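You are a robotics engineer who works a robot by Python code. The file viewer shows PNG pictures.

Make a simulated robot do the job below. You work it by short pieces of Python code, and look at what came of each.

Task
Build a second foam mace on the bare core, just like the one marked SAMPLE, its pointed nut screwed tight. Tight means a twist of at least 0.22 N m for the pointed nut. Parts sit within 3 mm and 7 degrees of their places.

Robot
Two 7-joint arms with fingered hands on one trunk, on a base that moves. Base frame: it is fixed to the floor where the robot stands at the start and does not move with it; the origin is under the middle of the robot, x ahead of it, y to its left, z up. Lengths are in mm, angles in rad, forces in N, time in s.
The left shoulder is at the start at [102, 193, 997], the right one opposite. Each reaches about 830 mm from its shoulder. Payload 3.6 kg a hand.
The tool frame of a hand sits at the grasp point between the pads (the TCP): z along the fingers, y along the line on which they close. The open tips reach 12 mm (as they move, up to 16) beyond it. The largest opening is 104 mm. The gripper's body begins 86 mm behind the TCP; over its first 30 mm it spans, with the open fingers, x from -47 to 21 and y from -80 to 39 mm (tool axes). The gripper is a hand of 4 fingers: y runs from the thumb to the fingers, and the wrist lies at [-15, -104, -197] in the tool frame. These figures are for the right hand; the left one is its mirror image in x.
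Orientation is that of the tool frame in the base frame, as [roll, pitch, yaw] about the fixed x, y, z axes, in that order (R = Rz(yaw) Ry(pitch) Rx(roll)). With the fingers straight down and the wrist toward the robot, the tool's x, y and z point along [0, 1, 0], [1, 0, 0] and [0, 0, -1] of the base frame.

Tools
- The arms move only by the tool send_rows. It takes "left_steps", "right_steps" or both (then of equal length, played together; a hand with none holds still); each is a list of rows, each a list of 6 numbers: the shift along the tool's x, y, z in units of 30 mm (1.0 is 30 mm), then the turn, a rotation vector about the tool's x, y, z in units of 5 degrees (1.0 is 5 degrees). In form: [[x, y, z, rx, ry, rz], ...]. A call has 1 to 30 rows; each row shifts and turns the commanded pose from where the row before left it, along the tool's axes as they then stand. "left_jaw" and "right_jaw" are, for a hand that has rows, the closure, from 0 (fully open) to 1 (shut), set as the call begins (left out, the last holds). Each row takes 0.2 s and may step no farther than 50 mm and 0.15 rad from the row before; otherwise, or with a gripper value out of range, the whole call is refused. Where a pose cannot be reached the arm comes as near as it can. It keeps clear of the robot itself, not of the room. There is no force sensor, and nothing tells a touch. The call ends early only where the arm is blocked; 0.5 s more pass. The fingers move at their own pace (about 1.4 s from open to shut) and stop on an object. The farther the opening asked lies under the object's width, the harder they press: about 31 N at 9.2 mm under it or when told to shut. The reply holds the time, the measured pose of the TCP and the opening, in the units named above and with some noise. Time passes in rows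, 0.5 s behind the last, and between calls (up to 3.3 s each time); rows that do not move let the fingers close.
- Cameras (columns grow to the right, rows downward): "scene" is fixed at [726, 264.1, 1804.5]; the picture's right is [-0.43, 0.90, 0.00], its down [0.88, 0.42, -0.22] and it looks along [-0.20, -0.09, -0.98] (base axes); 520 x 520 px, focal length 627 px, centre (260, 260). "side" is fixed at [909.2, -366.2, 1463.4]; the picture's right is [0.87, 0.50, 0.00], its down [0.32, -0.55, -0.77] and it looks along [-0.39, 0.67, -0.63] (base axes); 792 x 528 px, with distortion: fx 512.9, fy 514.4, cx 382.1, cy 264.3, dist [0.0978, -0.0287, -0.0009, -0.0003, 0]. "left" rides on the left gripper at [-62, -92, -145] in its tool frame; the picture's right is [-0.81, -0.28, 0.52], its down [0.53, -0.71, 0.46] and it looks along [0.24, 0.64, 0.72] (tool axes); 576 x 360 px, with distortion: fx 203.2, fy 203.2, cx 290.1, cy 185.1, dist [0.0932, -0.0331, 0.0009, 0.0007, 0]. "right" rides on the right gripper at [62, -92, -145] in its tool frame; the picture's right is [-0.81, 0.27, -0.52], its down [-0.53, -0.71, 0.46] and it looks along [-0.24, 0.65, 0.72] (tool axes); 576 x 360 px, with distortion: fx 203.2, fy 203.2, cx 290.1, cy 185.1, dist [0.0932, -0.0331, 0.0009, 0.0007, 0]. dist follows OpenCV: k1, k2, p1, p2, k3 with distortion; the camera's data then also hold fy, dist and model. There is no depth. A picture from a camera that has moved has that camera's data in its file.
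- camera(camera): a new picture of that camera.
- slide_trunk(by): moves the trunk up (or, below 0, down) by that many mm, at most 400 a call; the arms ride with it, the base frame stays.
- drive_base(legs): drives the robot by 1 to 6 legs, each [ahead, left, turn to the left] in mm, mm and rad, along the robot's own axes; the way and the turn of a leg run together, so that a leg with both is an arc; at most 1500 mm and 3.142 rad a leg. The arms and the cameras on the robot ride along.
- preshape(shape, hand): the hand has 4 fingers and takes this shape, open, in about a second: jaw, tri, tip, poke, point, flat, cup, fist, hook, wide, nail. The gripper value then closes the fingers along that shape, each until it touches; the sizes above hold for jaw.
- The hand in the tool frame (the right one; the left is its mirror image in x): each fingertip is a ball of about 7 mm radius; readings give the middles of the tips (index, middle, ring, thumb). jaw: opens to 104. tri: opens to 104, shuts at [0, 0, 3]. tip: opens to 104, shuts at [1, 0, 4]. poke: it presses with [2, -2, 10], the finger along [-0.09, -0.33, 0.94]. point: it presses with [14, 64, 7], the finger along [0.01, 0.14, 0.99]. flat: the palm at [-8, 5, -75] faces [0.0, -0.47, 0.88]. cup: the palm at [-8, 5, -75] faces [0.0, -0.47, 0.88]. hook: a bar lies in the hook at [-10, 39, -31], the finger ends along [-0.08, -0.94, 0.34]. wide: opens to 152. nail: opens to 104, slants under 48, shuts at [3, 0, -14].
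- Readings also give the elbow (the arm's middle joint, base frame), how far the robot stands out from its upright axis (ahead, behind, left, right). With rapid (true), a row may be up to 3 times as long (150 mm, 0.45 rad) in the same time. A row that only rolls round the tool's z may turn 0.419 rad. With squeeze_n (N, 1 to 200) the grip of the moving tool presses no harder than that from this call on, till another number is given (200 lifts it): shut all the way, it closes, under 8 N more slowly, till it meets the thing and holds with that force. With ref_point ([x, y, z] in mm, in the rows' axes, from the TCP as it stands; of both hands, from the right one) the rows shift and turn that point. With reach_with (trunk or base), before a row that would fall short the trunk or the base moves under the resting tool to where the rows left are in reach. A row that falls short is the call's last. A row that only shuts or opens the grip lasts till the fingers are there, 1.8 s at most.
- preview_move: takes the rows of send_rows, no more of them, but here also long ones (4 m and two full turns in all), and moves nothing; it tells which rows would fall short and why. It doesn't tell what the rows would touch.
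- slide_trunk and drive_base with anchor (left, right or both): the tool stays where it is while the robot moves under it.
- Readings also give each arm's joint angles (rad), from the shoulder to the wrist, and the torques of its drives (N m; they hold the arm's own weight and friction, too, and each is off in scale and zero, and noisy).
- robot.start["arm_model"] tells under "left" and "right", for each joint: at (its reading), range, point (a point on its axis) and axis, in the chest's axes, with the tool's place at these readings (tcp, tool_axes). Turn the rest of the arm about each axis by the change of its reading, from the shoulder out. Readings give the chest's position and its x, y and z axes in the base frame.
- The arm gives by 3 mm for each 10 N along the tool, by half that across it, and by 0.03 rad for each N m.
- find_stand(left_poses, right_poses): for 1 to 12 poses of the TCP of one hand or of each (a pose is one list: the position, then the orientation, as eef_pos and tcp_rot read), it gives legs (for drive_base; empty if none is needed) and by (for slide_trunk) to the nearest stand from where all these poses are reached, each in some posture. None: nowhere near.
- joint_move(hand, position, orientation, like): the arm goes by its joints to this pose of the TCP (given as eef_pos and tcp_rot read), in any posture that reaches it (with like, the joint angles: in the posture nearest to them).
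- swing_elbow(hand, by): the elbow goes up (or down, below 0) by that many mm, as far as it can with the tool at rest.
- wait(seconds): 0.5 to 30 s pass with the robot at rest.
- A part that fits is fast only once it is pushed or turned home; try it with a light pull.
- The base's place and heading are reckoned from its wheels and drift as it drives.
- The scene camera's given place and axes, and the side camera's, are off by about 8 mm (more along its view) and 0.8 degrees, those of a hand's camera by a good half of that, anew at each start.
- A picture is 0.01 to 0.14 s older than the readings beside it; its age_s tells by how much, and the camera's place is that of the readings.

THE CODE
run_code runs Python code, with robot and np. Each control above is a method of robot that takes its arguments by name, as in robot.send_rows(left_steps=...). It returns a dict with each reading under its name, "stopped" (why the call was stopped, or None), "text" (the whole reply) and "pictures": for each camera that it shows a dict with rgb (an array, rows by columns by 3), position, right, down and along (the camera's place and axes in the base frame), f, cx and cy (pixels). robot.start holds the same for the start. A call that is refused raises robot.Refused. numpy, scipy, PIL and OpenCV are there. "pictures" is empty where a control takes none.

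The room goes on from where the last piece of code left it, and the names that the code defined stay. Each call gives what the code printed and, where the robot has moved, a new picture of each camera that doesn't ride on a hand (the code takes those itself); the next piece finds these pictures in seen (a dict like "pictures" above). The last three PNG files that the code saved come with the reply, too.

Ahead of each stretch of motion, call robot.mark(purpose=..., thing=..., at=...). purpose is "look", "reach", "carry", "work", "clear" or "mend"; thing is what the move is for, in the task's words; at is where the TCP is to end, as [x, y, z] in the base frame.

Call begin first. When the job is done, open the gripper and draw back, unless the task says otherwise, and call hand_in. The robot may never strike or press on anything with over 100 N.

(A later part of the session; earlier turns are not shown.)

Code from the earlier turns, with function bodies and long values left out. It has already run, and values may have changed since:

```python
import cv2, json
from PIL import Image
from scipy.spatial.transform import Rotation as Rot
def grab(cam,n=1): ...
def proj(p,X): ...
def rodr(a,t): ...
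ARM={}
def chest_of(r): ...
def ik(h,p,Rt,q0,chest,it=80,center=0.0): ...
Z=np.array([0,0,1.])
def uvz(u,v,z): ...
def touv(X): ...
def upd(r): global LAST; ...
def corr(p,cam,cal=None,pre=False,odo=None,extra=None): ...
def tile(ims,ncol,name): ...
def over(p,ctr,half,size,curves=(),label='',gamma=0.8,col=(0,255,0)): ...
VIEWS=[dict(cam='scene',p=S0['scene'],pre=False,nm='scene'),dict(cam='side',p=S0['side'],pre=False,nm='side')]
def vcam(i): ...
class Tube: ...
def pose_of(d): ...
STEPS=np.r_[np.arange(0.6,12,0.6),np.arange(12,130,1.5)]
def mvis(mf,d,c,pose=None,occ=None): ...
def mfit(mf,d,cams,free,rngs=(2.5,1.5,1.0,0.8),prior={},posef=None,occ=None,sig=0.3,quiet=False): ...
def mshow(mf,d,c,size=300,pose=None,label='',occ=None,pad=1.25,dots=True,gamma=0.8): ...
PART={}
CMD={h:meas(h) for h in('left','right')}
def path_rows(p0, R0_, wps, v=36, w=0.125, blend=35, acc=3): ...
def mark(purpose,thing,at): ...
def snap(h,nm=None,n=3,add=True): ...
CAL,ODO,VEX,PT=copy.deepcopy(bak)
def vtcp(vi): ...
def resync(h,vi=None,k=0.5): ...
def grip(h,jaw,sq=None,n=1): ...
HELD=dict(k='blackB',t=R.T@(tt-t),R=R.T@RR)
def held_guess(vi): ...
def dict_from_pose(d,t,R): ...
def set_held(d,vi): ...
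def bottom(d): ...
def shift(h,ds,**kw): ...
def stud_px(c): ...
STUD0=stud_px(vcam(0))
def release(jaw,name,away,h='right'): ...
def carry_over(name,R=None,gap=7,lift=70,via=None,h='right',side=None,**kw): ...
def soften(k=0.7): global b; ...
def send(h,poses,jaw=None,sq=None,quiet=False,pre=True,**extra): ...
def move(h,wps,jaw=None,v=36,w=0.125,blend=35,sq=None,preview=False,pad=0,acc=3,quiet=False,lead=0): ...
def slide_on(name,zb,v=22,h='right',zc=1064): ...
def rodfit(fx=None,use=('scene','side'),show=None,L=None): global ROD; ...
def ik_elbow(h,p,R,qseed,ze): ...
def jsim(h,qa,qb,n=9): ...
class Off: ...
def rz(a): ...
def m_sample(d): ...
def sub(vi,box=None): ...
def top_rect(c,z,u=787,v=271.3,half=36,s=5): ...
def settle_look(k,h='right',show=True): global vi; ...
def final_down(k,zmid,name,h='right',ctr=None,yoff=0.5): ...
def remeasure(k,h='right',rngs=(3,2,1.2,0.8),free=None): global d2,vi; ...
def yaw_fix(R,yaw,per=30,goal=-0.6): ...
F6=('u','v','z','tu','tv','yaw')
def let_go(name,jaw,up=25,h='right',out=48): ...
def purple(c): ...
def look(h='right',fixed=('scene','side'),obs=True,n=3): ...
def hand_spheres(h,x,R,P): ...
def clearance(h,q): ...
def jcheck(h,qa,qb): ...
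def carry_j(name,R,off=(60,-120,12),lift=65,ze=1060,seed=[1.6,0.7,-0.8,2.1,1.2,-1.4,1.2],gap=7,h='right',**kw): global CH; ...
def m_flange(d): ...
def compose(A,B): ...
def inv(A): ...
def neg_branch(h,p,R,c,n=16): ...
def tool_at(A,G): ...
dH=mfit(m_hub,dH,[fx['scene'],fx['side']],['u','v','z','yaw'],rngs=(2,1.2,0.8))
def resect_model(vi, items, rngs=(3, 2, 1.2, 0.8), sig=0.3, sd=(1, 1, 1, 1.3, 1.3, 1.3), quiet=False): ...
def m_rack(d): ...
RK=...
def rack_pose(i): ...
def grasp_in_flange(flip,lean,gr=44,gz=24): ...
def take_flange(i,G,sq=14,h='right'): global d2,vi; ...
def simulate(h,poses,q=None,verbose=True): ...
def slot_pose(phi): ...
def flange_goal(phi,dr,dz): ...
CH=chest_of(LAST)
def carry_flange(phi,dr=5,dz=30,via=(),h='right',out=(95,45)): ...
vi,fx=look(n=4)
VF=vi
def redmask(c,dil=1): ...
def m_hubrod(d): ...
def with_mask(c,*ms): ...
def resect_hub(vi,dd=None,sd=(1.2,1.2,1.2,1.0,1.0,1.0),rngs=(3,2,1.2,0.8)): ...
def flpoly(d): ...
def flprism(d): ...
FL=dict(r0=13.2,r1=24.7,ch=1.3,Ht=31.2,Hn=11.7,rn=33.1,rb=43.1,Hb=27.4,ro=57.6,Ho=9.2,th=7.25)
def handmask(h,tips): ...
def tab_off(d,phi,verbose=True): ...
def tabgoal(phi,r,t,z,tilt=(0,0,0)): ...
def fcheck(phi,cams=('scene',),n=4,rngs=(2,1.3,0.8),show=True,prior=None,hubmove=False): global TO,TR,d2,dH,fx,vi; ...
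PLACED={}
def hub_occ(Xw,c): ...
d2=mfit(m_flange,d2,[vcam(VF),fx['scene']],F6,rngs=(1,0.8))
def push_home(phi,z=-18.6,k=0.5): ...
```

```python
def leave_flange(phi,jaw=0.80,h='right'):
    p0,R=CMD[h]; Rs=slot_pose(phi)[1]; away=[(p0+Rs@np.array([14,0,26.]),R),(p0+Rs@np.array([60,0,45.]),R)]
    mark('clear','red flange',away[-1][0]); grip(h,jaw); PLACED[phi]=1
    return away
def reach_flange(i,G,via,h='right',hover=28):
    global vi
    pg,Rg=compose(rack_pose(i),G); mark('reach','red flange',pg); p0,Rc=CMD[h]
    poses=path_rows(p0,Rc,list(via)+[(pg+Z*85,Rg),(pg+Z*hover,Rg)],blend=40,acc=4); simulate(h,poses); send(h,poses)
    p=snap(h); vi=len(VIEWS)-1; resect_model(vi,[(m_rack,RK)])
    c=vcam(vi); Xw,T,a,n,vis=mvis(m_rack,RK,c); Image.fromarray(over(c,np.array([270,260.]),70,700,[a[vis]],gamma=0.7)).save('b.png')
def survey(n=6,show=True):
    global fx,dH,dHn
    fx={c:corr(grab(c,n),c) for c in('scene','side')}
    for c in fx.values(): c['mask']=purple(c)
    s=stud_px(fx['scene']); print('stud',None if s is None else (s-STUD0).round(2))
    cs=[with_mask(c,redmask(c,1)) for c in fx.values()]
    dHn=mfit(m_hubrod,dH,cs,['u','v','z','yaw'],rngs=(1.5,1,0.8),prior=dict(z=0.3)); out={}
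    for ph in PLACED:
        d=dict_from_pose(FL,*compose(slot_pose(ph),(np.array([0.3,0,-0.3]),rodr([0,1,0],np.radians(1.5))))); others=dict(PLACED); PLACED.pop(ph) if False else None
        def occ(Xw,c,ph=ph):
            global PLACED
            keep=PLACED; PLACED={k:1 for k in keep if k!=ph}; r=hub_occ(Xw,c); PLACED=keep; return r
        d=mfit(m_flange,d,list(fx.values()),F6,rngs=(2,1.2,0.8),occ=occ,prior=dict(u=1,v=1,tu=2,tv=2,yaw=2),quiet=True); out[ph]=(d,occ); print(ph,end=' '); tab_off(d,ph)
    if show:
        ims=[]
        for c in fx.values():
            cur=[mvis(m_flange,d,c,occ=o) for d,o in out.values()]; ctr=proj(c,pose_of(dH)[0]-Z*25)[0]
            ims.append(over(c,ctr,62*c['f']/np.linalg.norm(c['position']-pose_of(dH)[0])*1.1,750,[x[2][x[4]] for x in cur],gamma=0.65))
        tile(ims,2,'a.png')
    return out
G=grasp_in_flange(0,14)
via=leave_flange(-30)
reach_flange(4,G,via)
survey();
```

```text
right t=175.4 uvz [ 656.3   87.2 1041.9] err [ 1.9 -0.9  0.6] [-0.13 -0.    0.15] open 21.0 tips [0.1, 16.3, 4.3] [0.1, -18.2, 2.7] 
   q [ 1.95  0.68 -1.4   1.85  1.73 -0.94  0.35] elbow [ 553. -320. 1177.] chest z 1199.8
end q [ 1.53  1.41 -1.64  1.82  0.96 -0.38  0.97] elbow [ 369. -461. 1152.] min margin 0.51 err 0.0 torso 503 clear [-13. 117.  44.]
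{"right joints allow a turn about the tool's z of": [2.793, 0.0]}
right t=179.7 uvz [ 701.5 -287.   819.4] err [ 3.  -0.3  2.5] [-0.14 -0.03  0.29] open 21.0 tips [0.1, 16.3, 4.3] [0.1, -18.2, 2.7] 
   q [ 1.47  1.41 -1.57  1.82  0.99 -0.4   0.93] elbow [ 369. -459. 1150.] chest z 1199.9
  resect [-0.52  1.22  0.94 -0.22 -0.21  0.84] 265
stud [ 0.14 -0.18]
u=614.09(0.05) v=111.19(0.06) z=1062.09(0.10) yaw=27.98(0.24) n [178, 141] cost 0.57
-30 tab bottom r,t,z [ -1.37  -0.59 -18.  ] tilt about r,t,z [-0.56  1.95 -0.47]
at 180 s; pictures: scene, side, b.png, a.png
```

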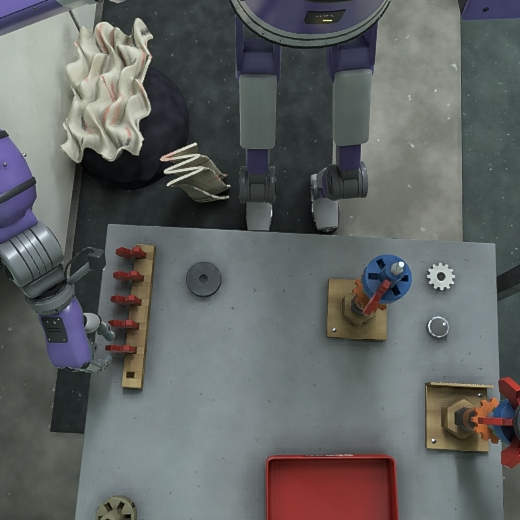

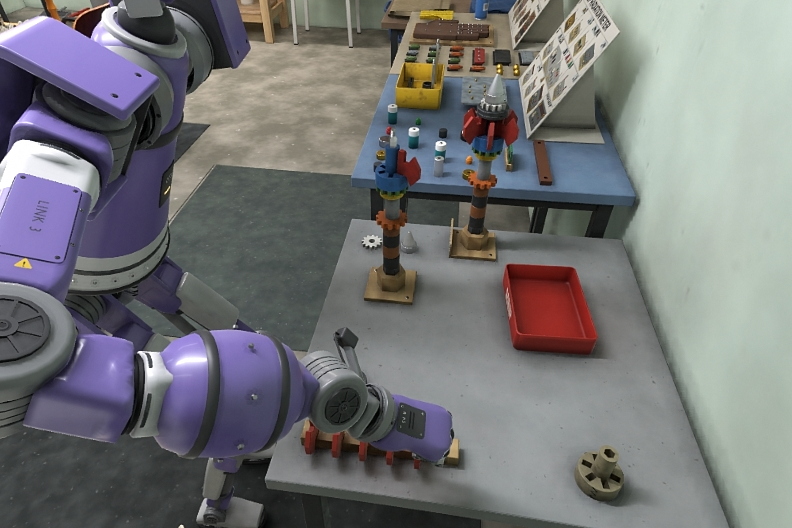

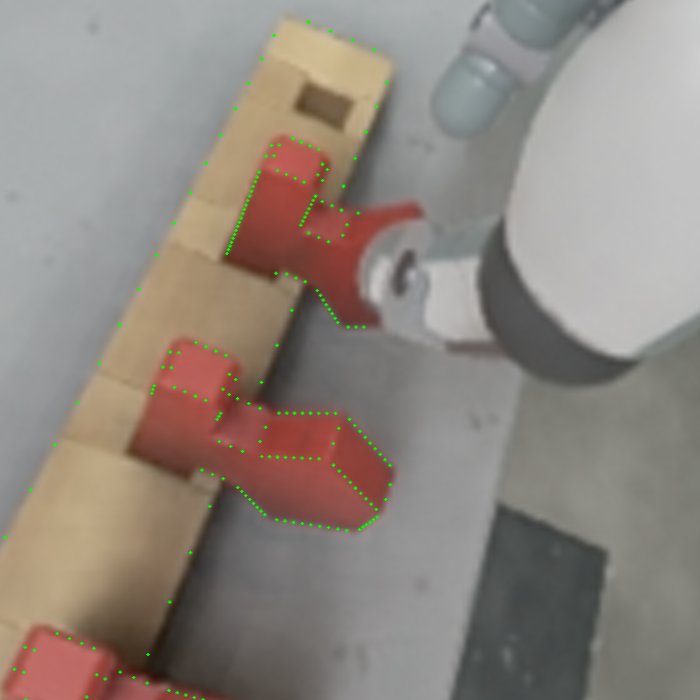

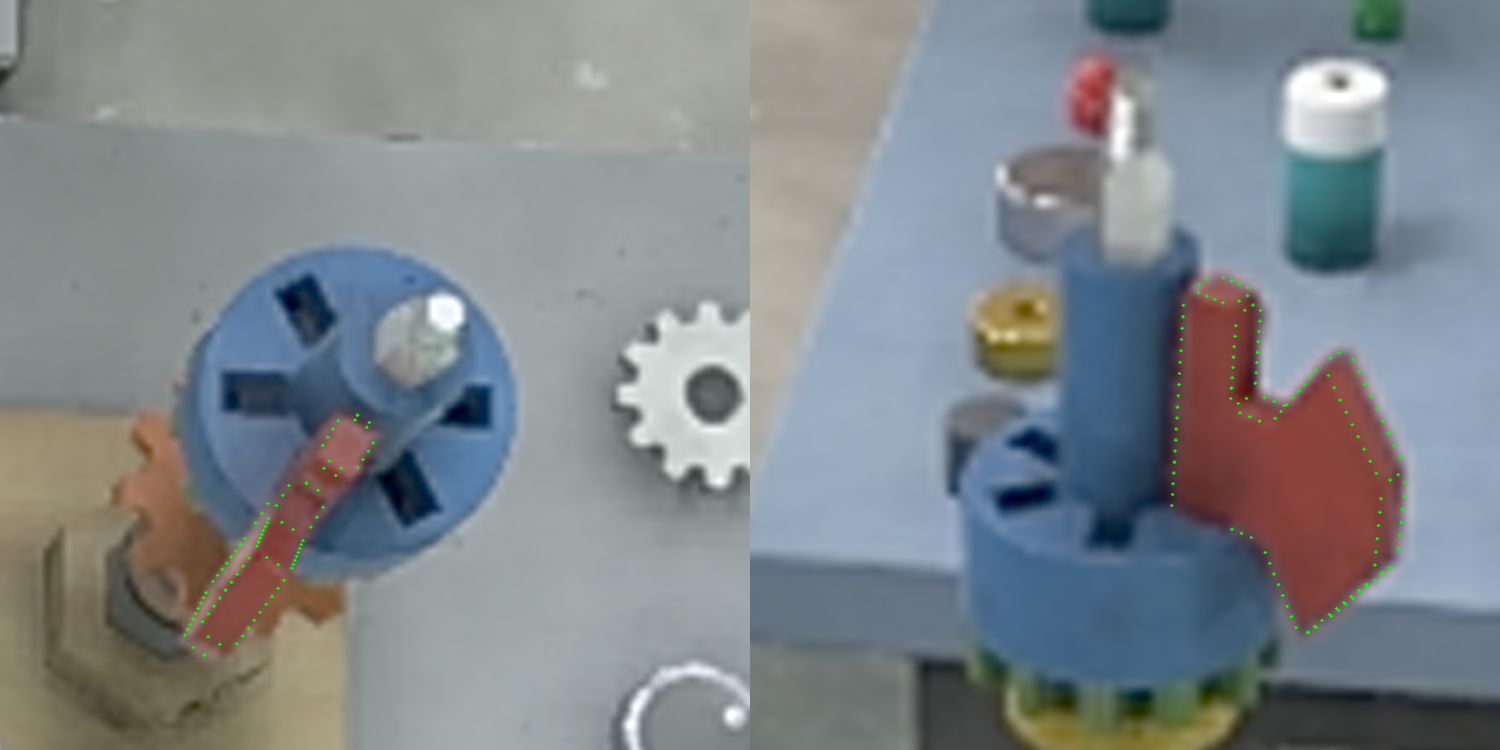

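```python
dH.update(u=dHn['u'],v=dHn['v'],yaw=28.2)
def take_flange(i,G,sq=14,h='right'):
    global vi,d2
    resync(h,vi); pg,Rg=compose(rack_pose(i),G); mark('reach','red flange',pg)
    move(h,[(pg+Z*14,Rg),(pg,Rg)],v=12,blend=5,acc=2)
    grip(h,1.0,sq)
    p=snap(h); vi=len(VIEWS)-1; RK['_have']=[j for j in RK.get('_have',range(6)) if j!=i]; VEX[vi]=VEX[vi-1].copy()
    resect_model(vi,[(m_rack,RK)])
    d=dict_from_pose(FL,*rack_pose(i)); d['h']=18; PART['flange']=[m_flange,d]
    def occ(Xw,c): return Xw[:,2]<RK['z']+RK['kz']+1
    d2=mfit(m_flange,d,[vcam(vi)],['u','v','tu','tv','yaw'],rngs=(2.5,1.5,1,0.8),prior=dict(u=.7,v=.7,tu=1.5,tv=1,yaw=1.5),occ=occ)
    HELD.update(k='flange',t=np.zeros(3)); set_held(d2,vi); resync(h,vi)
    t,R=vtcp(vi); A=inv(pose_of(d2)); print('tips in flange',[(A[0]+A[1]@(t+R@x)).round(1) for x in p['tips'][[0,3]]])
    tile([mshow(m_flange,d2,vcam(vi),600,pad=1.7,gamma=0.6,occ=occ)],1,'b.png')
def plan_flange(phi,dr=4,dz=28,via=(),out=(95,45),h='right'):
    global CH
    CH=chest_of(LAST); p0,Rc=CMD[h]; up=pose_of(d2)[1][:,2]
    poses=path_rows(p0,Rc,[(p0+up*80,Rc)]+list(via)+[flange_goal(phi,*out),flange_goal(phi,dr,dz)],blend=50,acc=4); print(len(poses),'rows'); simulate(h,poses)
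    simulate(h,[flange_goal(phi,0,0)],q=simulate(h,poses,verbose=False)); return poses
take_flange(4,G)
poses=plan_flange(-90)
```

```text
{"right joints allow a turn about the tool's z of": [2.967, 0.0]}
right t=180.9 uvz [ 698.8 -288.   789. ] err [ 0.3 -1.3  0.1] [-0.14 -0.03  0.29] open 21.0 tips [0.1, 16.3, 4.3] [0.1, -18.2, 2.7] 
   q [ 1.48  1.37 -1.66  1.76  0.86 -0.33  1.05] elbow [ 381. -453. 1140.] chest z 1198.1
right t=182.4 uvz [ 698.6 -288.1  789.1] err [ 0.1 -1.4  0.2] [-0.14 -0.03  0.29] open 6.1 tips [0.9, 8.9, 2.9] [0.9, -8.2, 3.2] 
   q [ 1.48  1.37 -1.66  1.76  0.86 -0.33  1.05] elbow [ 381. -453. 1140.] chest z 1198.1
  resect [-0.01  0.46  0.69 -0.16 -0.42  0.57] 225
u=697.88(0.28) v=-240.02(0.11) tu=3.57(0.21) tv=1.51(0.32) yaw=-89.13(0.39) n [97] cost 0.59
in hand [37.77 -0.78 36.56] was [0. 0. 0.]
tips in flange [array([43.6,  7.7, 25.1]), array([43. , -9.3, 24.3])]
18 rows
end q [ 2.14  0.51 -1.4   2.34  1.09 -1.74  1.97] elbow [ 572. -267. 1226.] min margin 0.03 err 5.7 torso 202 clear [-14. 180.  24.]
end q [ 2.09  0.5  -1.46  2.35  1.   -1.72  2.  ] elbow [ 575. -263. 1209.] min margin 0.16 err 0.0 torso 213 clear [-18. 177. 271.]
at 182 s; pictures: scene, side, b.png
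```

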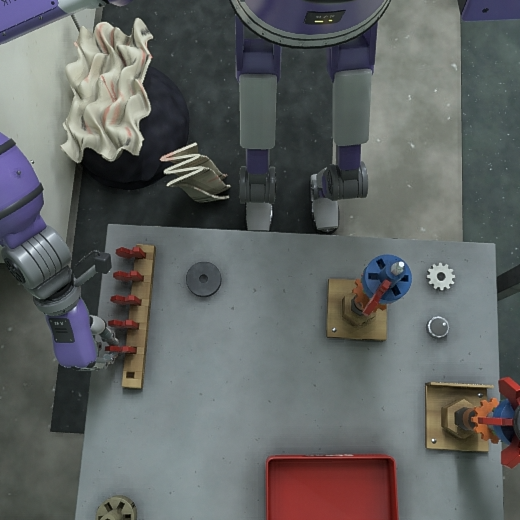

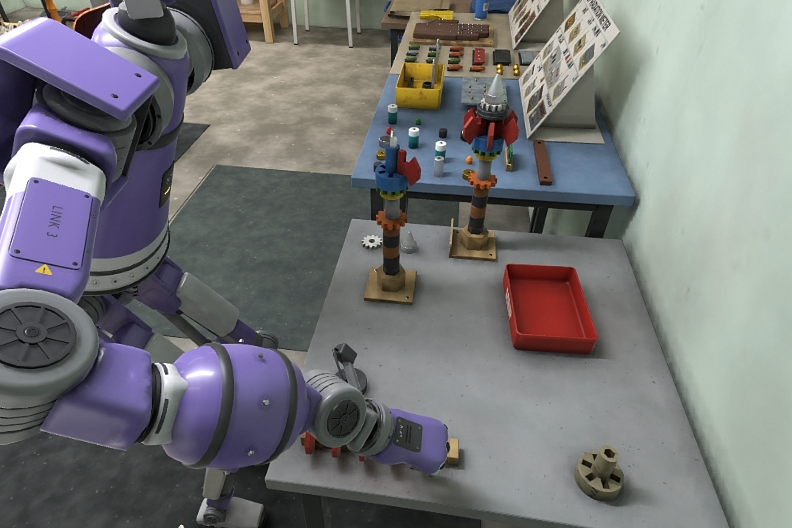

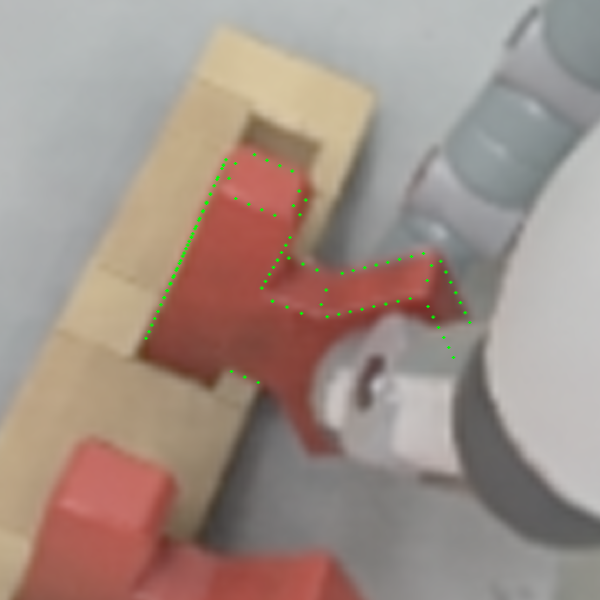

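```python
def turned(P,deg,d=(0,0,0)): return (P[0]+uvz(*d),rz(deg)@P[1])
via=[turned(flange_goal(-90,120,30),22,(35,0,0))]
poses=plan_flange(-90,via=via,out=(40,36))
move('right',[poses[i] for i in range(3,len(poses),2)]+[poses[-1],flange_goal(-90,0,0)],preview=True);
```

```text
19 rows
end q [ 2.16  0.51 -1.42  2.34  1.1  -1.72  1.98] elbow [ 571. -268. 1230.] min margin 0.10 err 0.0 torso 202 clear [-14. 180.  23.]
end q [ 2.11  0.5  -1.48  2.35  1.01 -1.7   2.01] elbow [ 575. -264. 1214.] min margin 0.16 err 0.0 torso 213 clear [-18. 177. 271.]
18 rows; every row is in reach
at 182 s; pictures: scene, side
```

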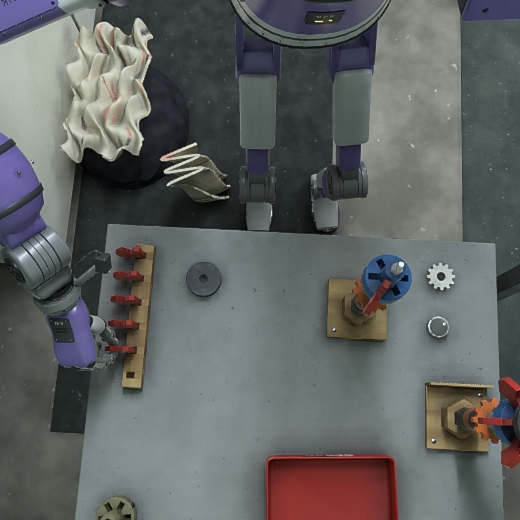

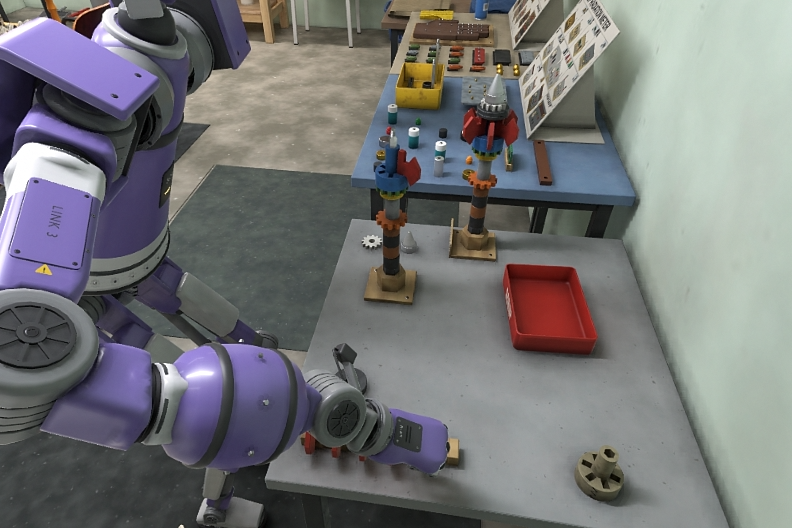

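```python
mark('carry','red flange',flange_goal(-90,0,0)[0]); send('right',poses)
VEX[len(VIEWS)-1+0]=VEX.get(len(VIEWS)-1,np.zeros(6))
fcheck(-90,cams=('scene','side'),rngs=(4,3,2,1.3,0.8),prior=dict(tu=3,tv=3,yaw=3,z=2))
```

```text
{"right joints allow a turn about the tool's z of": [1.222, -4.538]}
right t=186.7 uvz [ 613.1   61.9 1075.4] err [ 1.9 -0.6  3. ] [ 0.22  0.18 -0.03] open 6.1 tips [0.9, 8.9, 2.9] [-0.1, -7.4, 1.9] 
   q [ 2.15  0.51 -1.42  2.33  1.09 -1.72  1.97] elbow [ 574. -266. 1234.] chest z 1201.7
stud [ 0.16 -0.2 ]
  resect [ 0.32  0.28  0.93  0.    0.21 -0.18] 145
u=613.24(0.12) v=106.11(0.08) z=1047.86(0.16) tu=-0.75(0.15) tv=0.70(0.12) yaw=-91.95(0.20) n [100, 105, 119] cost 0.68
in hand [37.31 -1.62 35.95] was [37.77 -0.78 36.56]
tab bottom r,t,z [ 4.78 -0.94 13.25] tilt about r,t,z [-0.67 -0.89 -0.15]
at 187 s; pictures: scene, side, a.png
```

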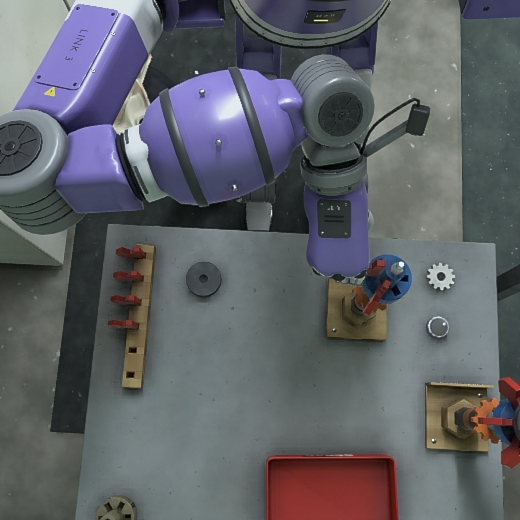

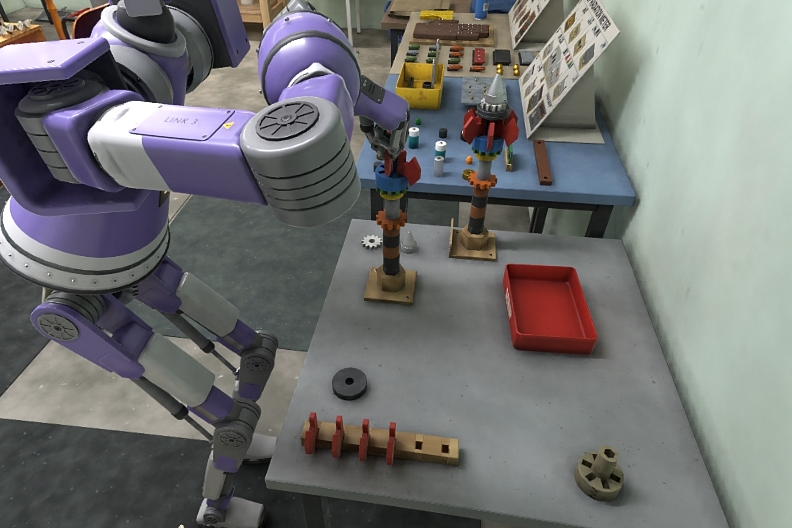

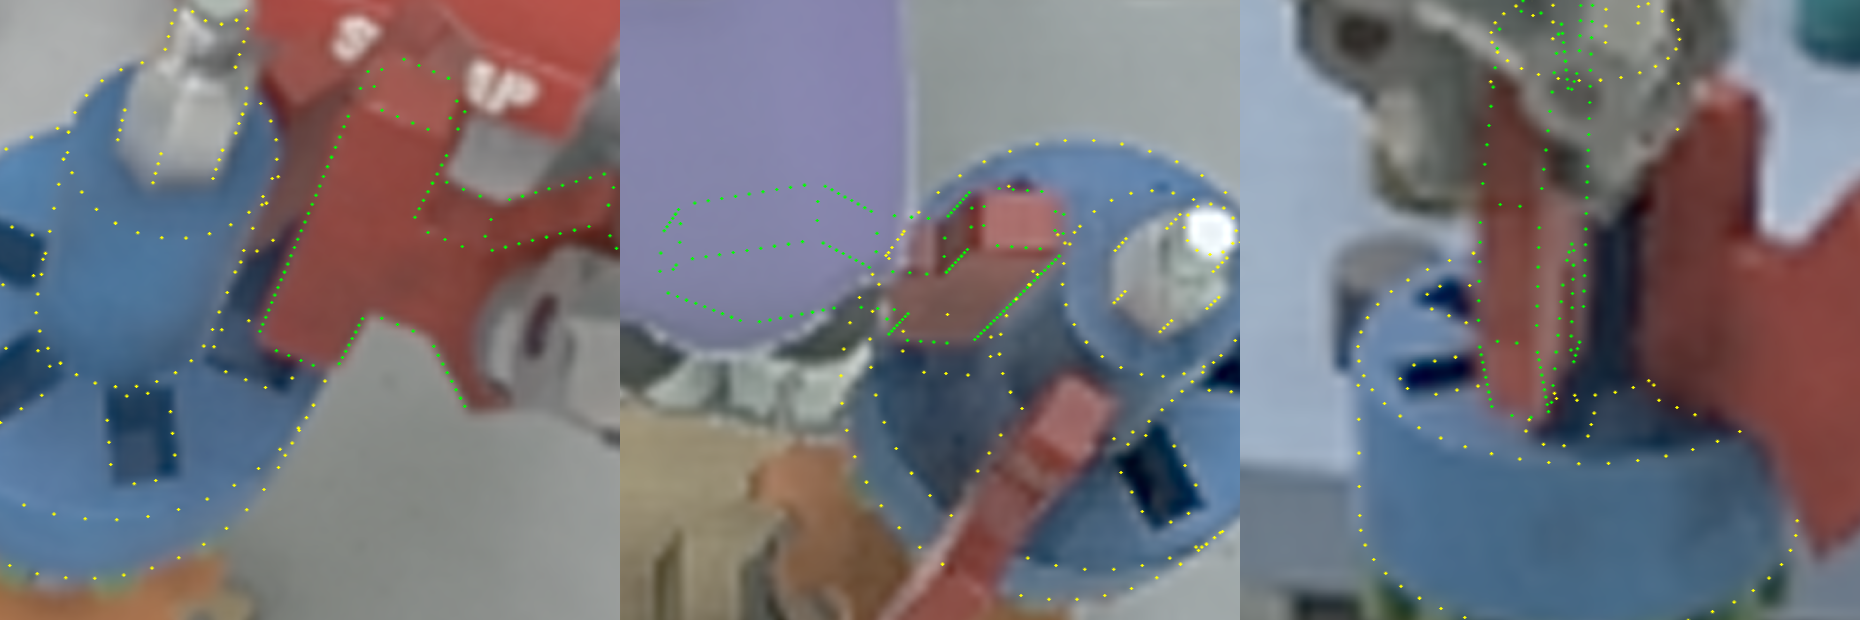

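```python
def purple(c):
    im=c['rgb']; m=(im[...,2]-im[...,1]>16)&(im[...,0]-im[...,1]>-4)&(im[...,2]>im[...,0]+8)
    m=cv2.morphologyEx(m.astype(np.uint8),cv2.MORPH_OPEN,np.ones((4,4),np.uint8)); m=cv2.morphologyEx(m,cv2.MORPH_CLOSE,np.ones((9,9),np.uint8))
    return cv2.dilate(m,np.ones((3,3),np.uint8))>0
move('right',[tabgoal(-90,-0.2,0,3.0)],v=6,w=0.03,acc=2)
fcheck(-90,cams=('scene','side'))
```

```text
{"right joints allow a turn about the tool's z of": [2.094, -4.712]}
right t=187.8 uvz [ 612.2   65.3 1064.4] err [ 0.2 -0.8  0.3] [-0.38  0.18 -0.07] open 6.1 tips [0.9, 8.9, 2.9] [-0.1, -7.4, 1.9] 
   q [ 2.12  0.5  -1.44  2.34  1.04 -1.71  1.99] elbow [ 574. -266. 1227.] chest z 1201.7
stud [ 0.16 -0.2 ]
  resect [-0.43  0.98 -0.53 -0.06 -0.01 -0.12] 129
u=613.96(0.12) v=110.20(0.06) z=1037.62(0.13) tu=-0.04(0.12) tv=0.10(0.12) yaw=-92.39(0.19) n [103, 72, 123] cost 0.66
in hand [37.61 -1.72 34.91] was [37.31 -1.62 35.95]
tab bottom r,t,z [ 0.47 -0.32  2.76] tilt about r,t,z [-0.1  -0.17 -0.59]
at 188 s; pictures: scene, side, a.png
```

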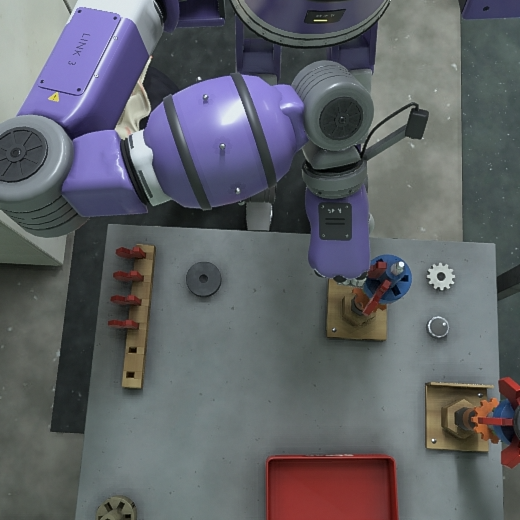

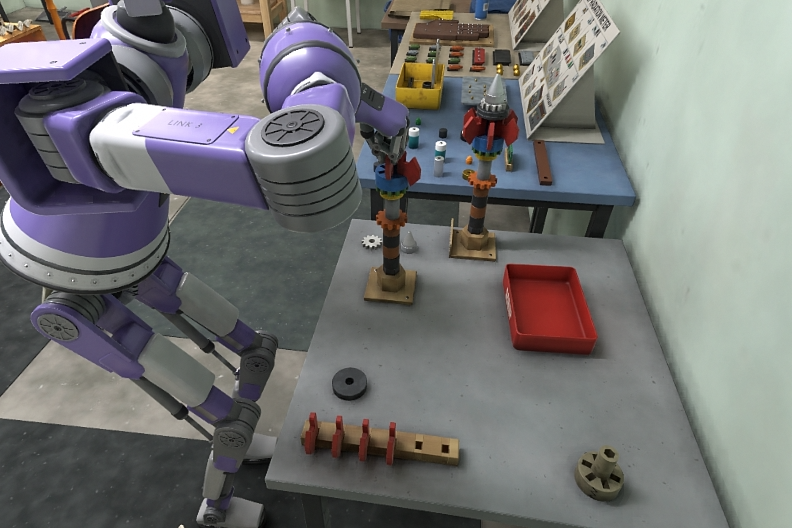

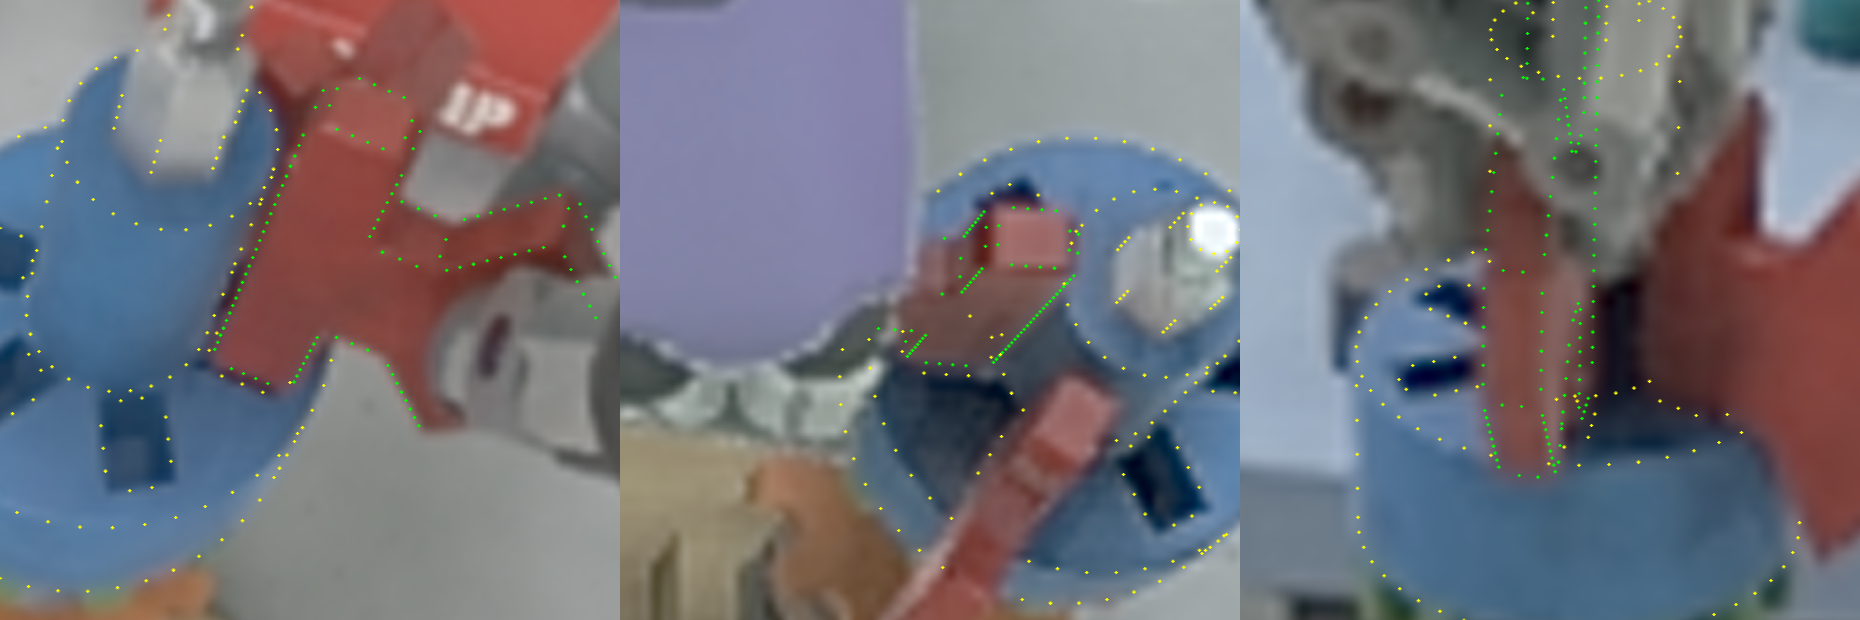

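```python
def enter(phi,z=-5,r=-0.2,t=0.0):
    p0,R=CMD['right']; Rs=slot_pose(phi)[1]; e=Rs@np.array([r-TO[0],t-TO[1],0]); dz=Rs[:,2]*(z-TO[2])
    move('right',[(p0+e+Rs[:,2]*min(0,1.5-TO[2]),R),(p0+e+dz,R)],v=3,blend=0.5,acc=1)
    fcheck(phi,cams=CAMS,rngs=(3,2,1.3,0.8),prior=dict(tu=4,tv=4,yaw=3,z=5))
CAMS=('scene','side')
enter(-90)
```

```text
{"right joints allow a turn about the tool's z of": [2.094, -4.712]}
right t=188.7 uvz [ 613.3   65.9 1055.3] err [ 0.9 -0.3  0.2] [-0.13 -0.14  0.1 ] open 6.1 tips [0.9, 8.9, 2.9] [-0.1, -7.4, 1.9] 
   q [ 2.1   0.5  -1.46  2.35  1.01 -1.7   2.  ] elbow [ 573. -267. 1219.] chest z 1201.6
stud [ 0.21 -0.19]
  resect [ 0.23  0.04  0.91 -0.01  0.18 -0.16] 124
u=614.55(0.16) v=111.39(0.08) z=1029.90(0.16) tu=0.53(0.15) tv=-0.53(0.16) yaw=-92.84(0.22) n [91, 68, 117] cost 0.78
in hand [38.15 -0.89 35.06] was [37.61 -1.72 34.91]
tab bottom r,t,z [-0.91  0.28 -5.16] tilt about r,t,z [ 0.51  0.43 -1.05]
at 189 s; pictures: scene, side, a.png
```

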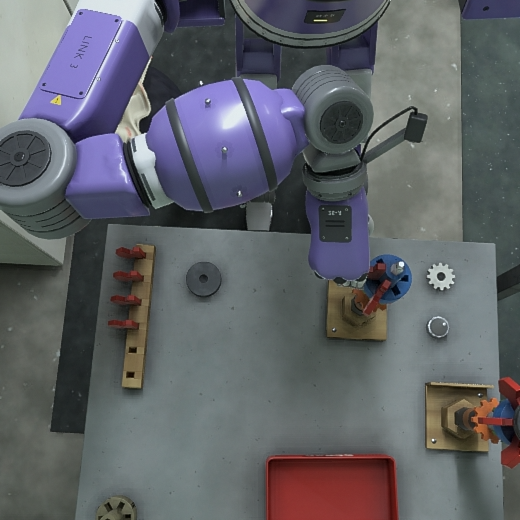

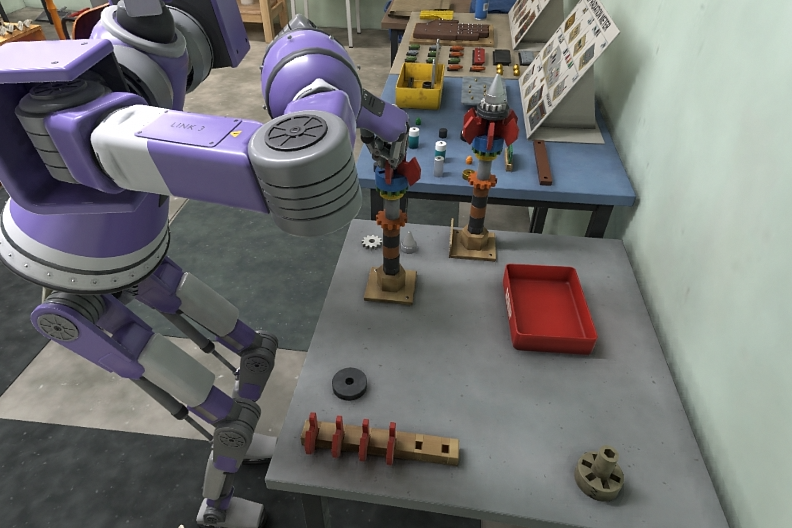

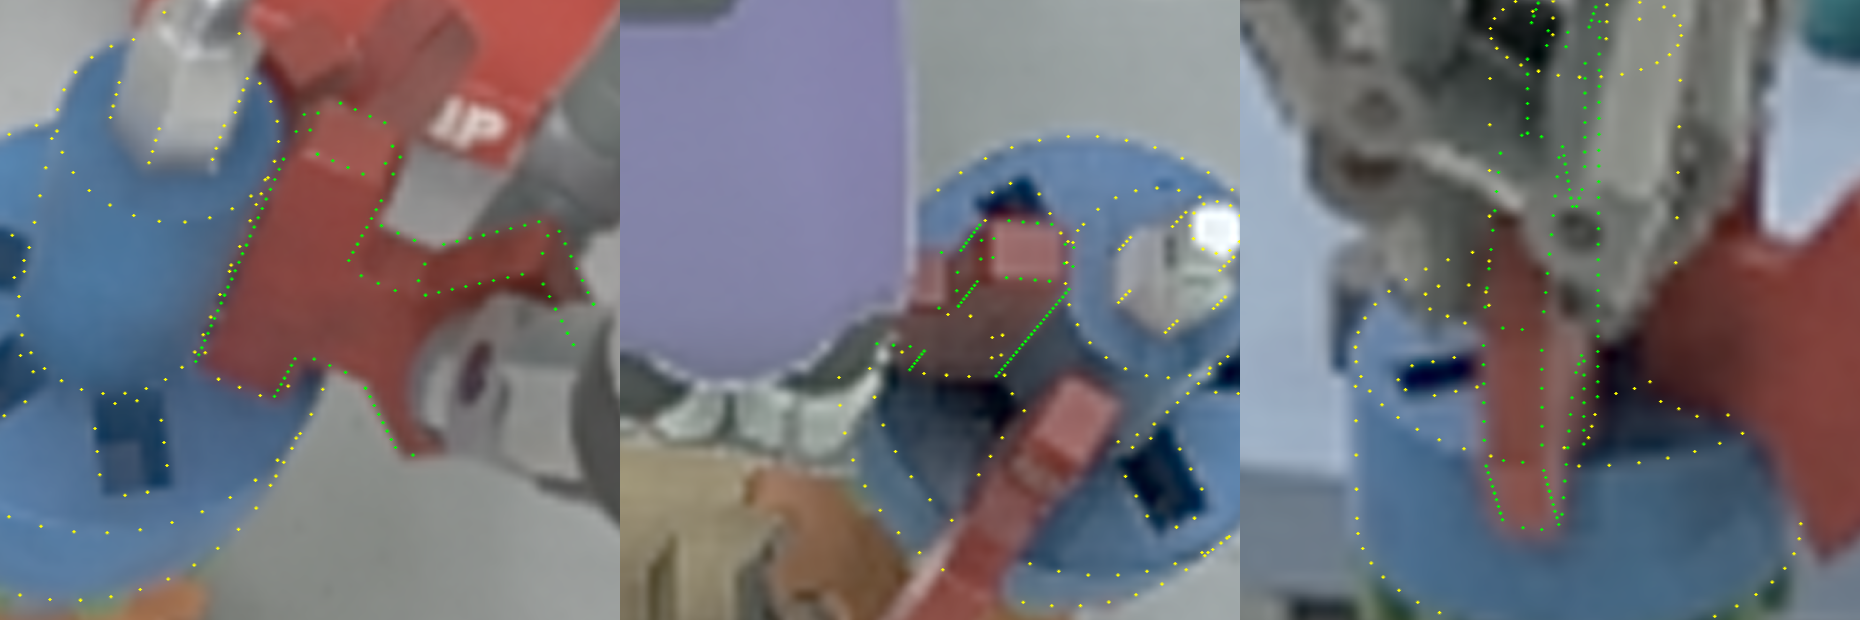

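```python
import inspect
print(TO,TR,CAMS)
push_home(-90)
fcheck(-90,cams=CAMS,rngs=(3,2,1.3,0.8),prior=dict(tu=4,tv=4,yaw=3,z=5))
print(LAST['right_joint_pos'] if 'right_joint_pos' in LAST else list(LAST.keys()))
```

```text
[-0.912  0.276 -5.163] [ 0.513  0.434 -1.045] ('scene', 'side')
{"right joints allow a turn about the tool's z of": [1.047, -4.712]}
right t=189.7 uvz [ 611.9   68.3 1043. ] err [0.3 2.5 1.3] [-0.14 -0.09 -0.06] open 6.1 tips [0.9, 8.9, 2.9] [-0.1, -7.4, 1.9] 
   q [ 2.08  0.5  -1.48  2.35  0.97 -1.7   2.01] elbow [ 575. -263. 1212.] chest z 1201.7
stud [ 0.72 -0.01]
  resect [ 1.11  0.3   0.78  0.    0.23 -0.1 ] 131
u=614.50(0.19) v=110.98(0.08) z=1017.76(0.17) tu=1.70(0.16) tv=0.29(0.18) yaw=-92.49(0.23) n [102, 47, 100] cost 0.69
in hand [38.36 -1.17 34.5 ] was [38.15 -0.89 35.06]
tab bottom r,t,z [ -0.83   0.09 -17.66] tilt about r,t,z [-0.35  1.57 -0.69]
['stopped', 'text', 'time_s', 'left_eef_pos', 'left_tcp_rot', 'left_opening', 'left_shape', 'left_fingertips', 'left_joint angles', 'left_joint torques', 'left_elbow', 'right_eef_pos', 'right_tcp_rot', 'right_opening', 'right_shape', 'right_fingertips', 'right_joint angles', 'right_joint torques', 'right_elbow', "right joints allow a turn about the tool's z of", 'trunk travel left (down, up)', 'robot x, y, heading', 'stands out', 'chest position', 'chest axes', 'pictures']
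at 190 s; pictures: scene, side, a.png
```

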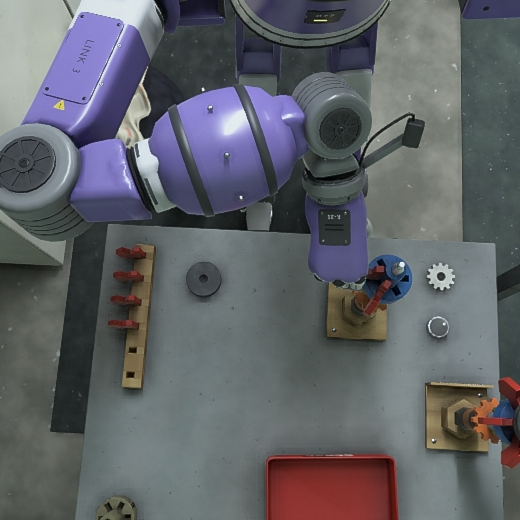

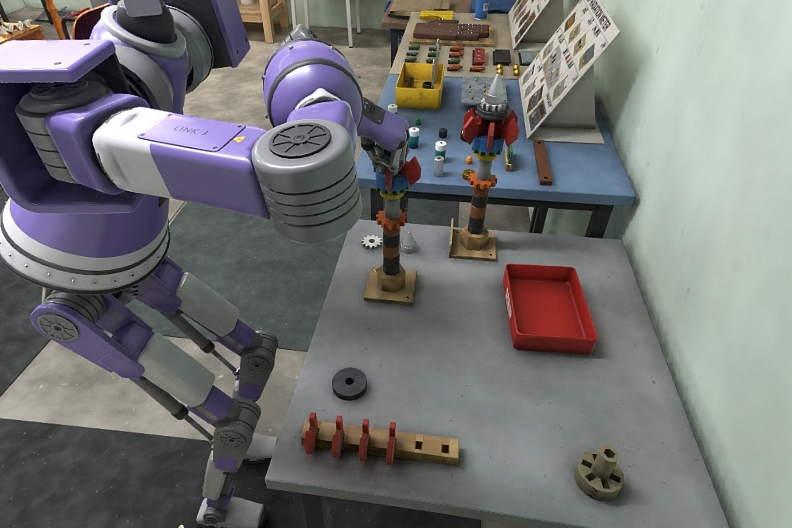

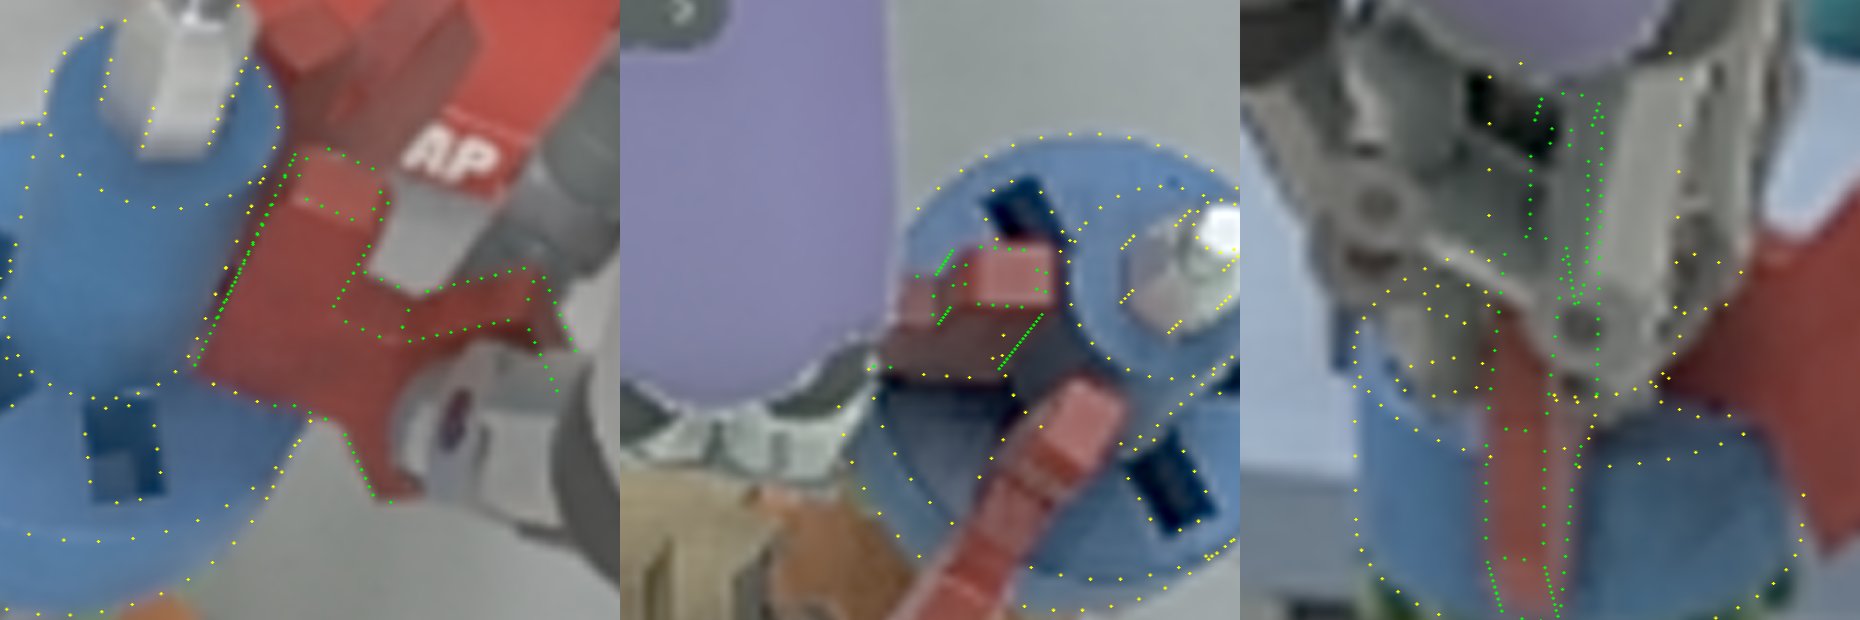

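```python
CH=chest_of(LAST)
p0,R=CMD['right']; Rs=slot_pose(-90)[1]
via=[(p0+Rs@np.array([14,0,26.]),R),turned((p0+Rs@np.array([40,0,45.]),R),8)]
G=grasp_in_flange(0,10)
pg,Rg=compose(rack_pose(3),G)
poses=path_rows(p0,R,via+[(pg+Z*85,Rg),(pg+Z*28,Rg)],blend=40,acc=4); print(len(poses)); simulate('right',poses)
```

```text
18
end q [ 1.58  1.49 -1.76  1.99  0.65 -0.46  1.23] elbow [ 347. -468. 1165.] min margin 0.03 err 3.9 torso 492 clear [-14. 180.  44.]
at 190 s; pictures: none, as the robot has not moved
```

```python
def trace(h,poses,q=None,step=1):
    q=np.array(LAST[h+'_joint angles']) if q is None else q
    for i,(p,R) in enumerate(poses):
        q,e,a=ik(h,p,R,q,CH,it=12)
        if i%step==0 or i==len(poses)-1: print(i,touv(p).round(0),q.round(2),'e %.1f'%e,np.round(clearance(h,q),0))
    return q
trace('right',poses); print(ARM['right']['rng'])
```

```text
0 [ 612.   62. 1050.] [ 2.09  0.52 -1.47  2.36  1.   -1.7   2.  ] e 0.0 [-14. 180. 277.]
1 [ 612.   53. 1064.] [ 2.12  0.55 -1.43  2.37  1.04 -1.7   1.98] e 0.0 [ -5. 187. 291.]
2 [ 611.   38. 1078.] [ 2.13  0.64 -1.39  2.4   1.1  -1.64  1.86] e 0.0 [ 10. 199. 305.]
3 [ 613.   13. 1079.] [ 2.12  0.77 -1.37  2.43  1.12 -1.56  1.73] e 0.0 [ 35. 218. 306.]
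4 [ 617.  -14. 1060.] [ 2.07  0.88 -1.39  2.47  1.07 -1.5   1.68] e 0.0 [ 62. 240. 287.]
5 [ 621.  -42. 1041.] [ 2.02  0.99 -1.41  2.48  1.03 -1.43  1.61] e 2.3 [ 90. 260. 268.]
6 [ 625.  -70. 1022.] [ 1.98  1.11 -1.44  2.48  0.99 -1.34  1.53] e 3.9 [118. 282. 249.]
7 [ 630.  -97. 1003.] [ 1.93  1.22 -1.48  2.48  0.94 -1.25  1.47] e 2.6 [146. 307. 230.]
8 [ 634. -125.  984.] [ 1.88  1.32 -1.51  2.47  0.9  -1.16  1.41] e 0.0 [171. 332. 211.]
9 [ 638. -153.  965.] [ 1.83  1.4  -1.54  2.44  0.87 -1.05  1.34] e 0.0 [191. 356. 192.]
10 [ 642. -180.  946.] [ 1.79  1.47 -1.57  2.39  0.85 -0.95  1.28] e 0.0 [214. 381. 173.]
11 [ 647. -208.  927.] [ 1.76  1.52 -1.6   2.32  0.84 -0.85  1.21] e 0.0 [239. 407. 154.]
12 [ 651. -236.  908.] [ 1.73  1.56 -1.63  2.25  0.85 -0.75  1.15] e 0.0 [264. 432. 135.]
13 [ 655. -263.  889.] [ 1.7   1.58 -1.66  2.17  0.87 -0.65  1.08] e 0.0 [290. 458. 116.]
14 [ 658. -282.  866.] [ 1.66  1.57 -1.7   2.09  0.85 -0.56  1.06] e 0.0 [307. 476.  93.]
15 [ 658. -286.  842.] [ 1.63  1.54 -1.73  2.04  0.77 -0.51  1.12] e 0.0 [311. 479.  69.]
16 [ 658. -286.  825.] [ 1.6   1.51 -1.75  2.    0.69 -0.47  1.19] e 0.0 [311. 479.  52.]
17 [ 658. -286.  817.] [ 1.58  1.49 -1.76  1.99  0.65 -0.46  1.23] e 0.0 [311. 479.  44.]
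[[-1.152  2.967]
 [-0.401  2.566]
 [-2.566  2.566]
 [ 0.035  2.513]
 [-2.862  2.862]
 [-2.007  2.007]
 [-3.002  3.002]]
at 190 s; pictures: none, as the robot has not moved
```

```python
via=[(p0+Rs@np.array([14,0,26.]),R),turned((p0+Rs@np.array([40,0,42.]),R),6,(8,0,0)),(uvz(668,-110,985),rz(6)@Rg)]
poses=path_rows(p0,R,via+[(pg+Z*85,Rg),(pg+Z*28,Rg)],blend=40,acc=4); trace('right',poses)
```

```text
0 [ 612.   61. 1050.] [ 2.09  0.52 -1.47  2.36  1.   -1.7   2.  ] e 0.0 [-13. 181. 277.]
1 [ 612.   52. 1065.] [ 2.12  0.56 -1.43  2.37  1.05 -1.7   1.97] e 0.0 [ -4. 188. 292.]
2 [ 617.   32. 1079.] [ 2.13  0.67 -1.39  2.39  1.1  -1.61  1.82] e 0.0 [ 16. 201. 306.]
3 [ 627.    3. 1068.] [ 2.09  0.8  -1.39  2.41  1.08 -1.53  1.7 ] e 0.0 [ 45. 219. 295.]
4 [ 637.  -24. 1048.] [ 2.04  0.92 -1.41  2.42  1.04 -1.44  1.61] e 0.0 [ 74. 239. 275.]
5 [ 647.  -52. 1027.] [ 1.99  1.02 -1.44  2.4   1.01 -1.35  1.51] e 0.0 [103. 259. 254.]
6 [ 657.  -80. 1007.] [ 1.94  1.12 -1.46  2.38  0.98 -1.25  1.41] e 0.0 [132. 281. 234.]
7 [ 664. -108.  987.] [ 1.89  1.21 -1.49  2.34  0.97 -1.15  1.32] e 0.0 [151. 306. 214.]
8 [ 666. -137.  968.] [ 1.85  1.29 -1.51  2.32  0.94 -1.06  1.26] e 0.0 [173. 333. 195.]
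9 [ 665. -168.  949.] [ 1.8   1.38 -1.54  2.3   0.91 -0.96  1.21] e 0.0 [200. 363. 176.]
10 [ 663. -198.  930.] [ 1.76  1.45 -1.57  2.27  0.9  -0.87  1.17] e 0.0 [228. 392. 157.]
11 [ 662. -228.  910.] [ 1.72  1.51 -1.6   2.22  0.89 -0.77  1.12] e 0.0 [256. 422. 137.]
12 [ 660. -258.  891.] [ 1.69  1.56 -1.64  2.16  0.89 -0.67  1.07] e 0.0 [285. 452. 118.]
13 [ 659. -281.  868.] [ 1.65  1.57 -1.67  2.09  0.86 -0.57  1.06] e 0.0 [306. 474.  95.]
14 [ 658. -286.  844.] [ 1.61  1.54 -1.71  2.04  0.78 -0.51  1.12] e 0.0 [311. 479.  71.]
15 [ 658. -286.  826.] [ 1.58  1.51 -1.73  2.    0.69 -0.47  1.19] e 0.0 [311. 479.  53.]
16 [ 658. -286.  817.] [ 1.57  1.49 -1.74  1.99  0.65 -0.46  1.22] e 0.0 [311. 479.  44.]
at 190 s; pictures: none, as the robot has not moved
```

```python
_=leave_flange(-90)
reach_flange(3,G,via)
out=survey()
```

```text
right t=191.2 uvz [ 611.7   68.4 1042.6] err [-0.2  2.7  0.2] [-0.21 -0.13  0.12] open 21.3 tips [-0.3, 17.6, 4.6] [-0.3, -17.7, 2.7] 
   q [ 2.08  0.5  -1.48  2.35  0.97 -1.7   2.01] elbow [ 575. -267. 1210.] chest z 1201.7
end q [ 1.56  1.49 -1.74  1.99  0.65 -0.46  1.22] elbow [ 347. -468. 1165.] min margin 0.10 err 0.0 torso 492 clear [-13. 181.  44.]
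{"right joints allow a turn about the tool's z of": [2.443, -0.175]}
right t=195.0 uvz [ 662.4 -283.3  816.7] err [ 4.   2.5 -0.3] [ 0.25 -0.15  0.39] open 21.3 tips [-0.3, 17.6, 4.6] [-0.3, -17.7, 2.7] 
   q [ 1.5   1.49 -1.66  1.98  0.68 -0.46  1.19] elbow [ 348. -472. 1161.] chest z 1200.0
  resect [-0.69  1.2   0.9   0.04 -0.54  0.75] 310
stud [ 0.18 -0.08]
u=614.31(0.05) v=111.29(0.06) z=1062.26(0.11) yaw=27.95(0.29) n [158, 119] cost 0.54
-30 tab bottom r,t,z [ -1.22  -0.18 -17.86] tilt about r,t,z [-0.44  2.11 -0.01]
-90 tab bottom r,t,z [ -1.01   0.37 -17.64] tilt about r,t,z [ 0.55  2.43 -0.89]
at 195 s; pictures: scene, side, b.png, a.png
```

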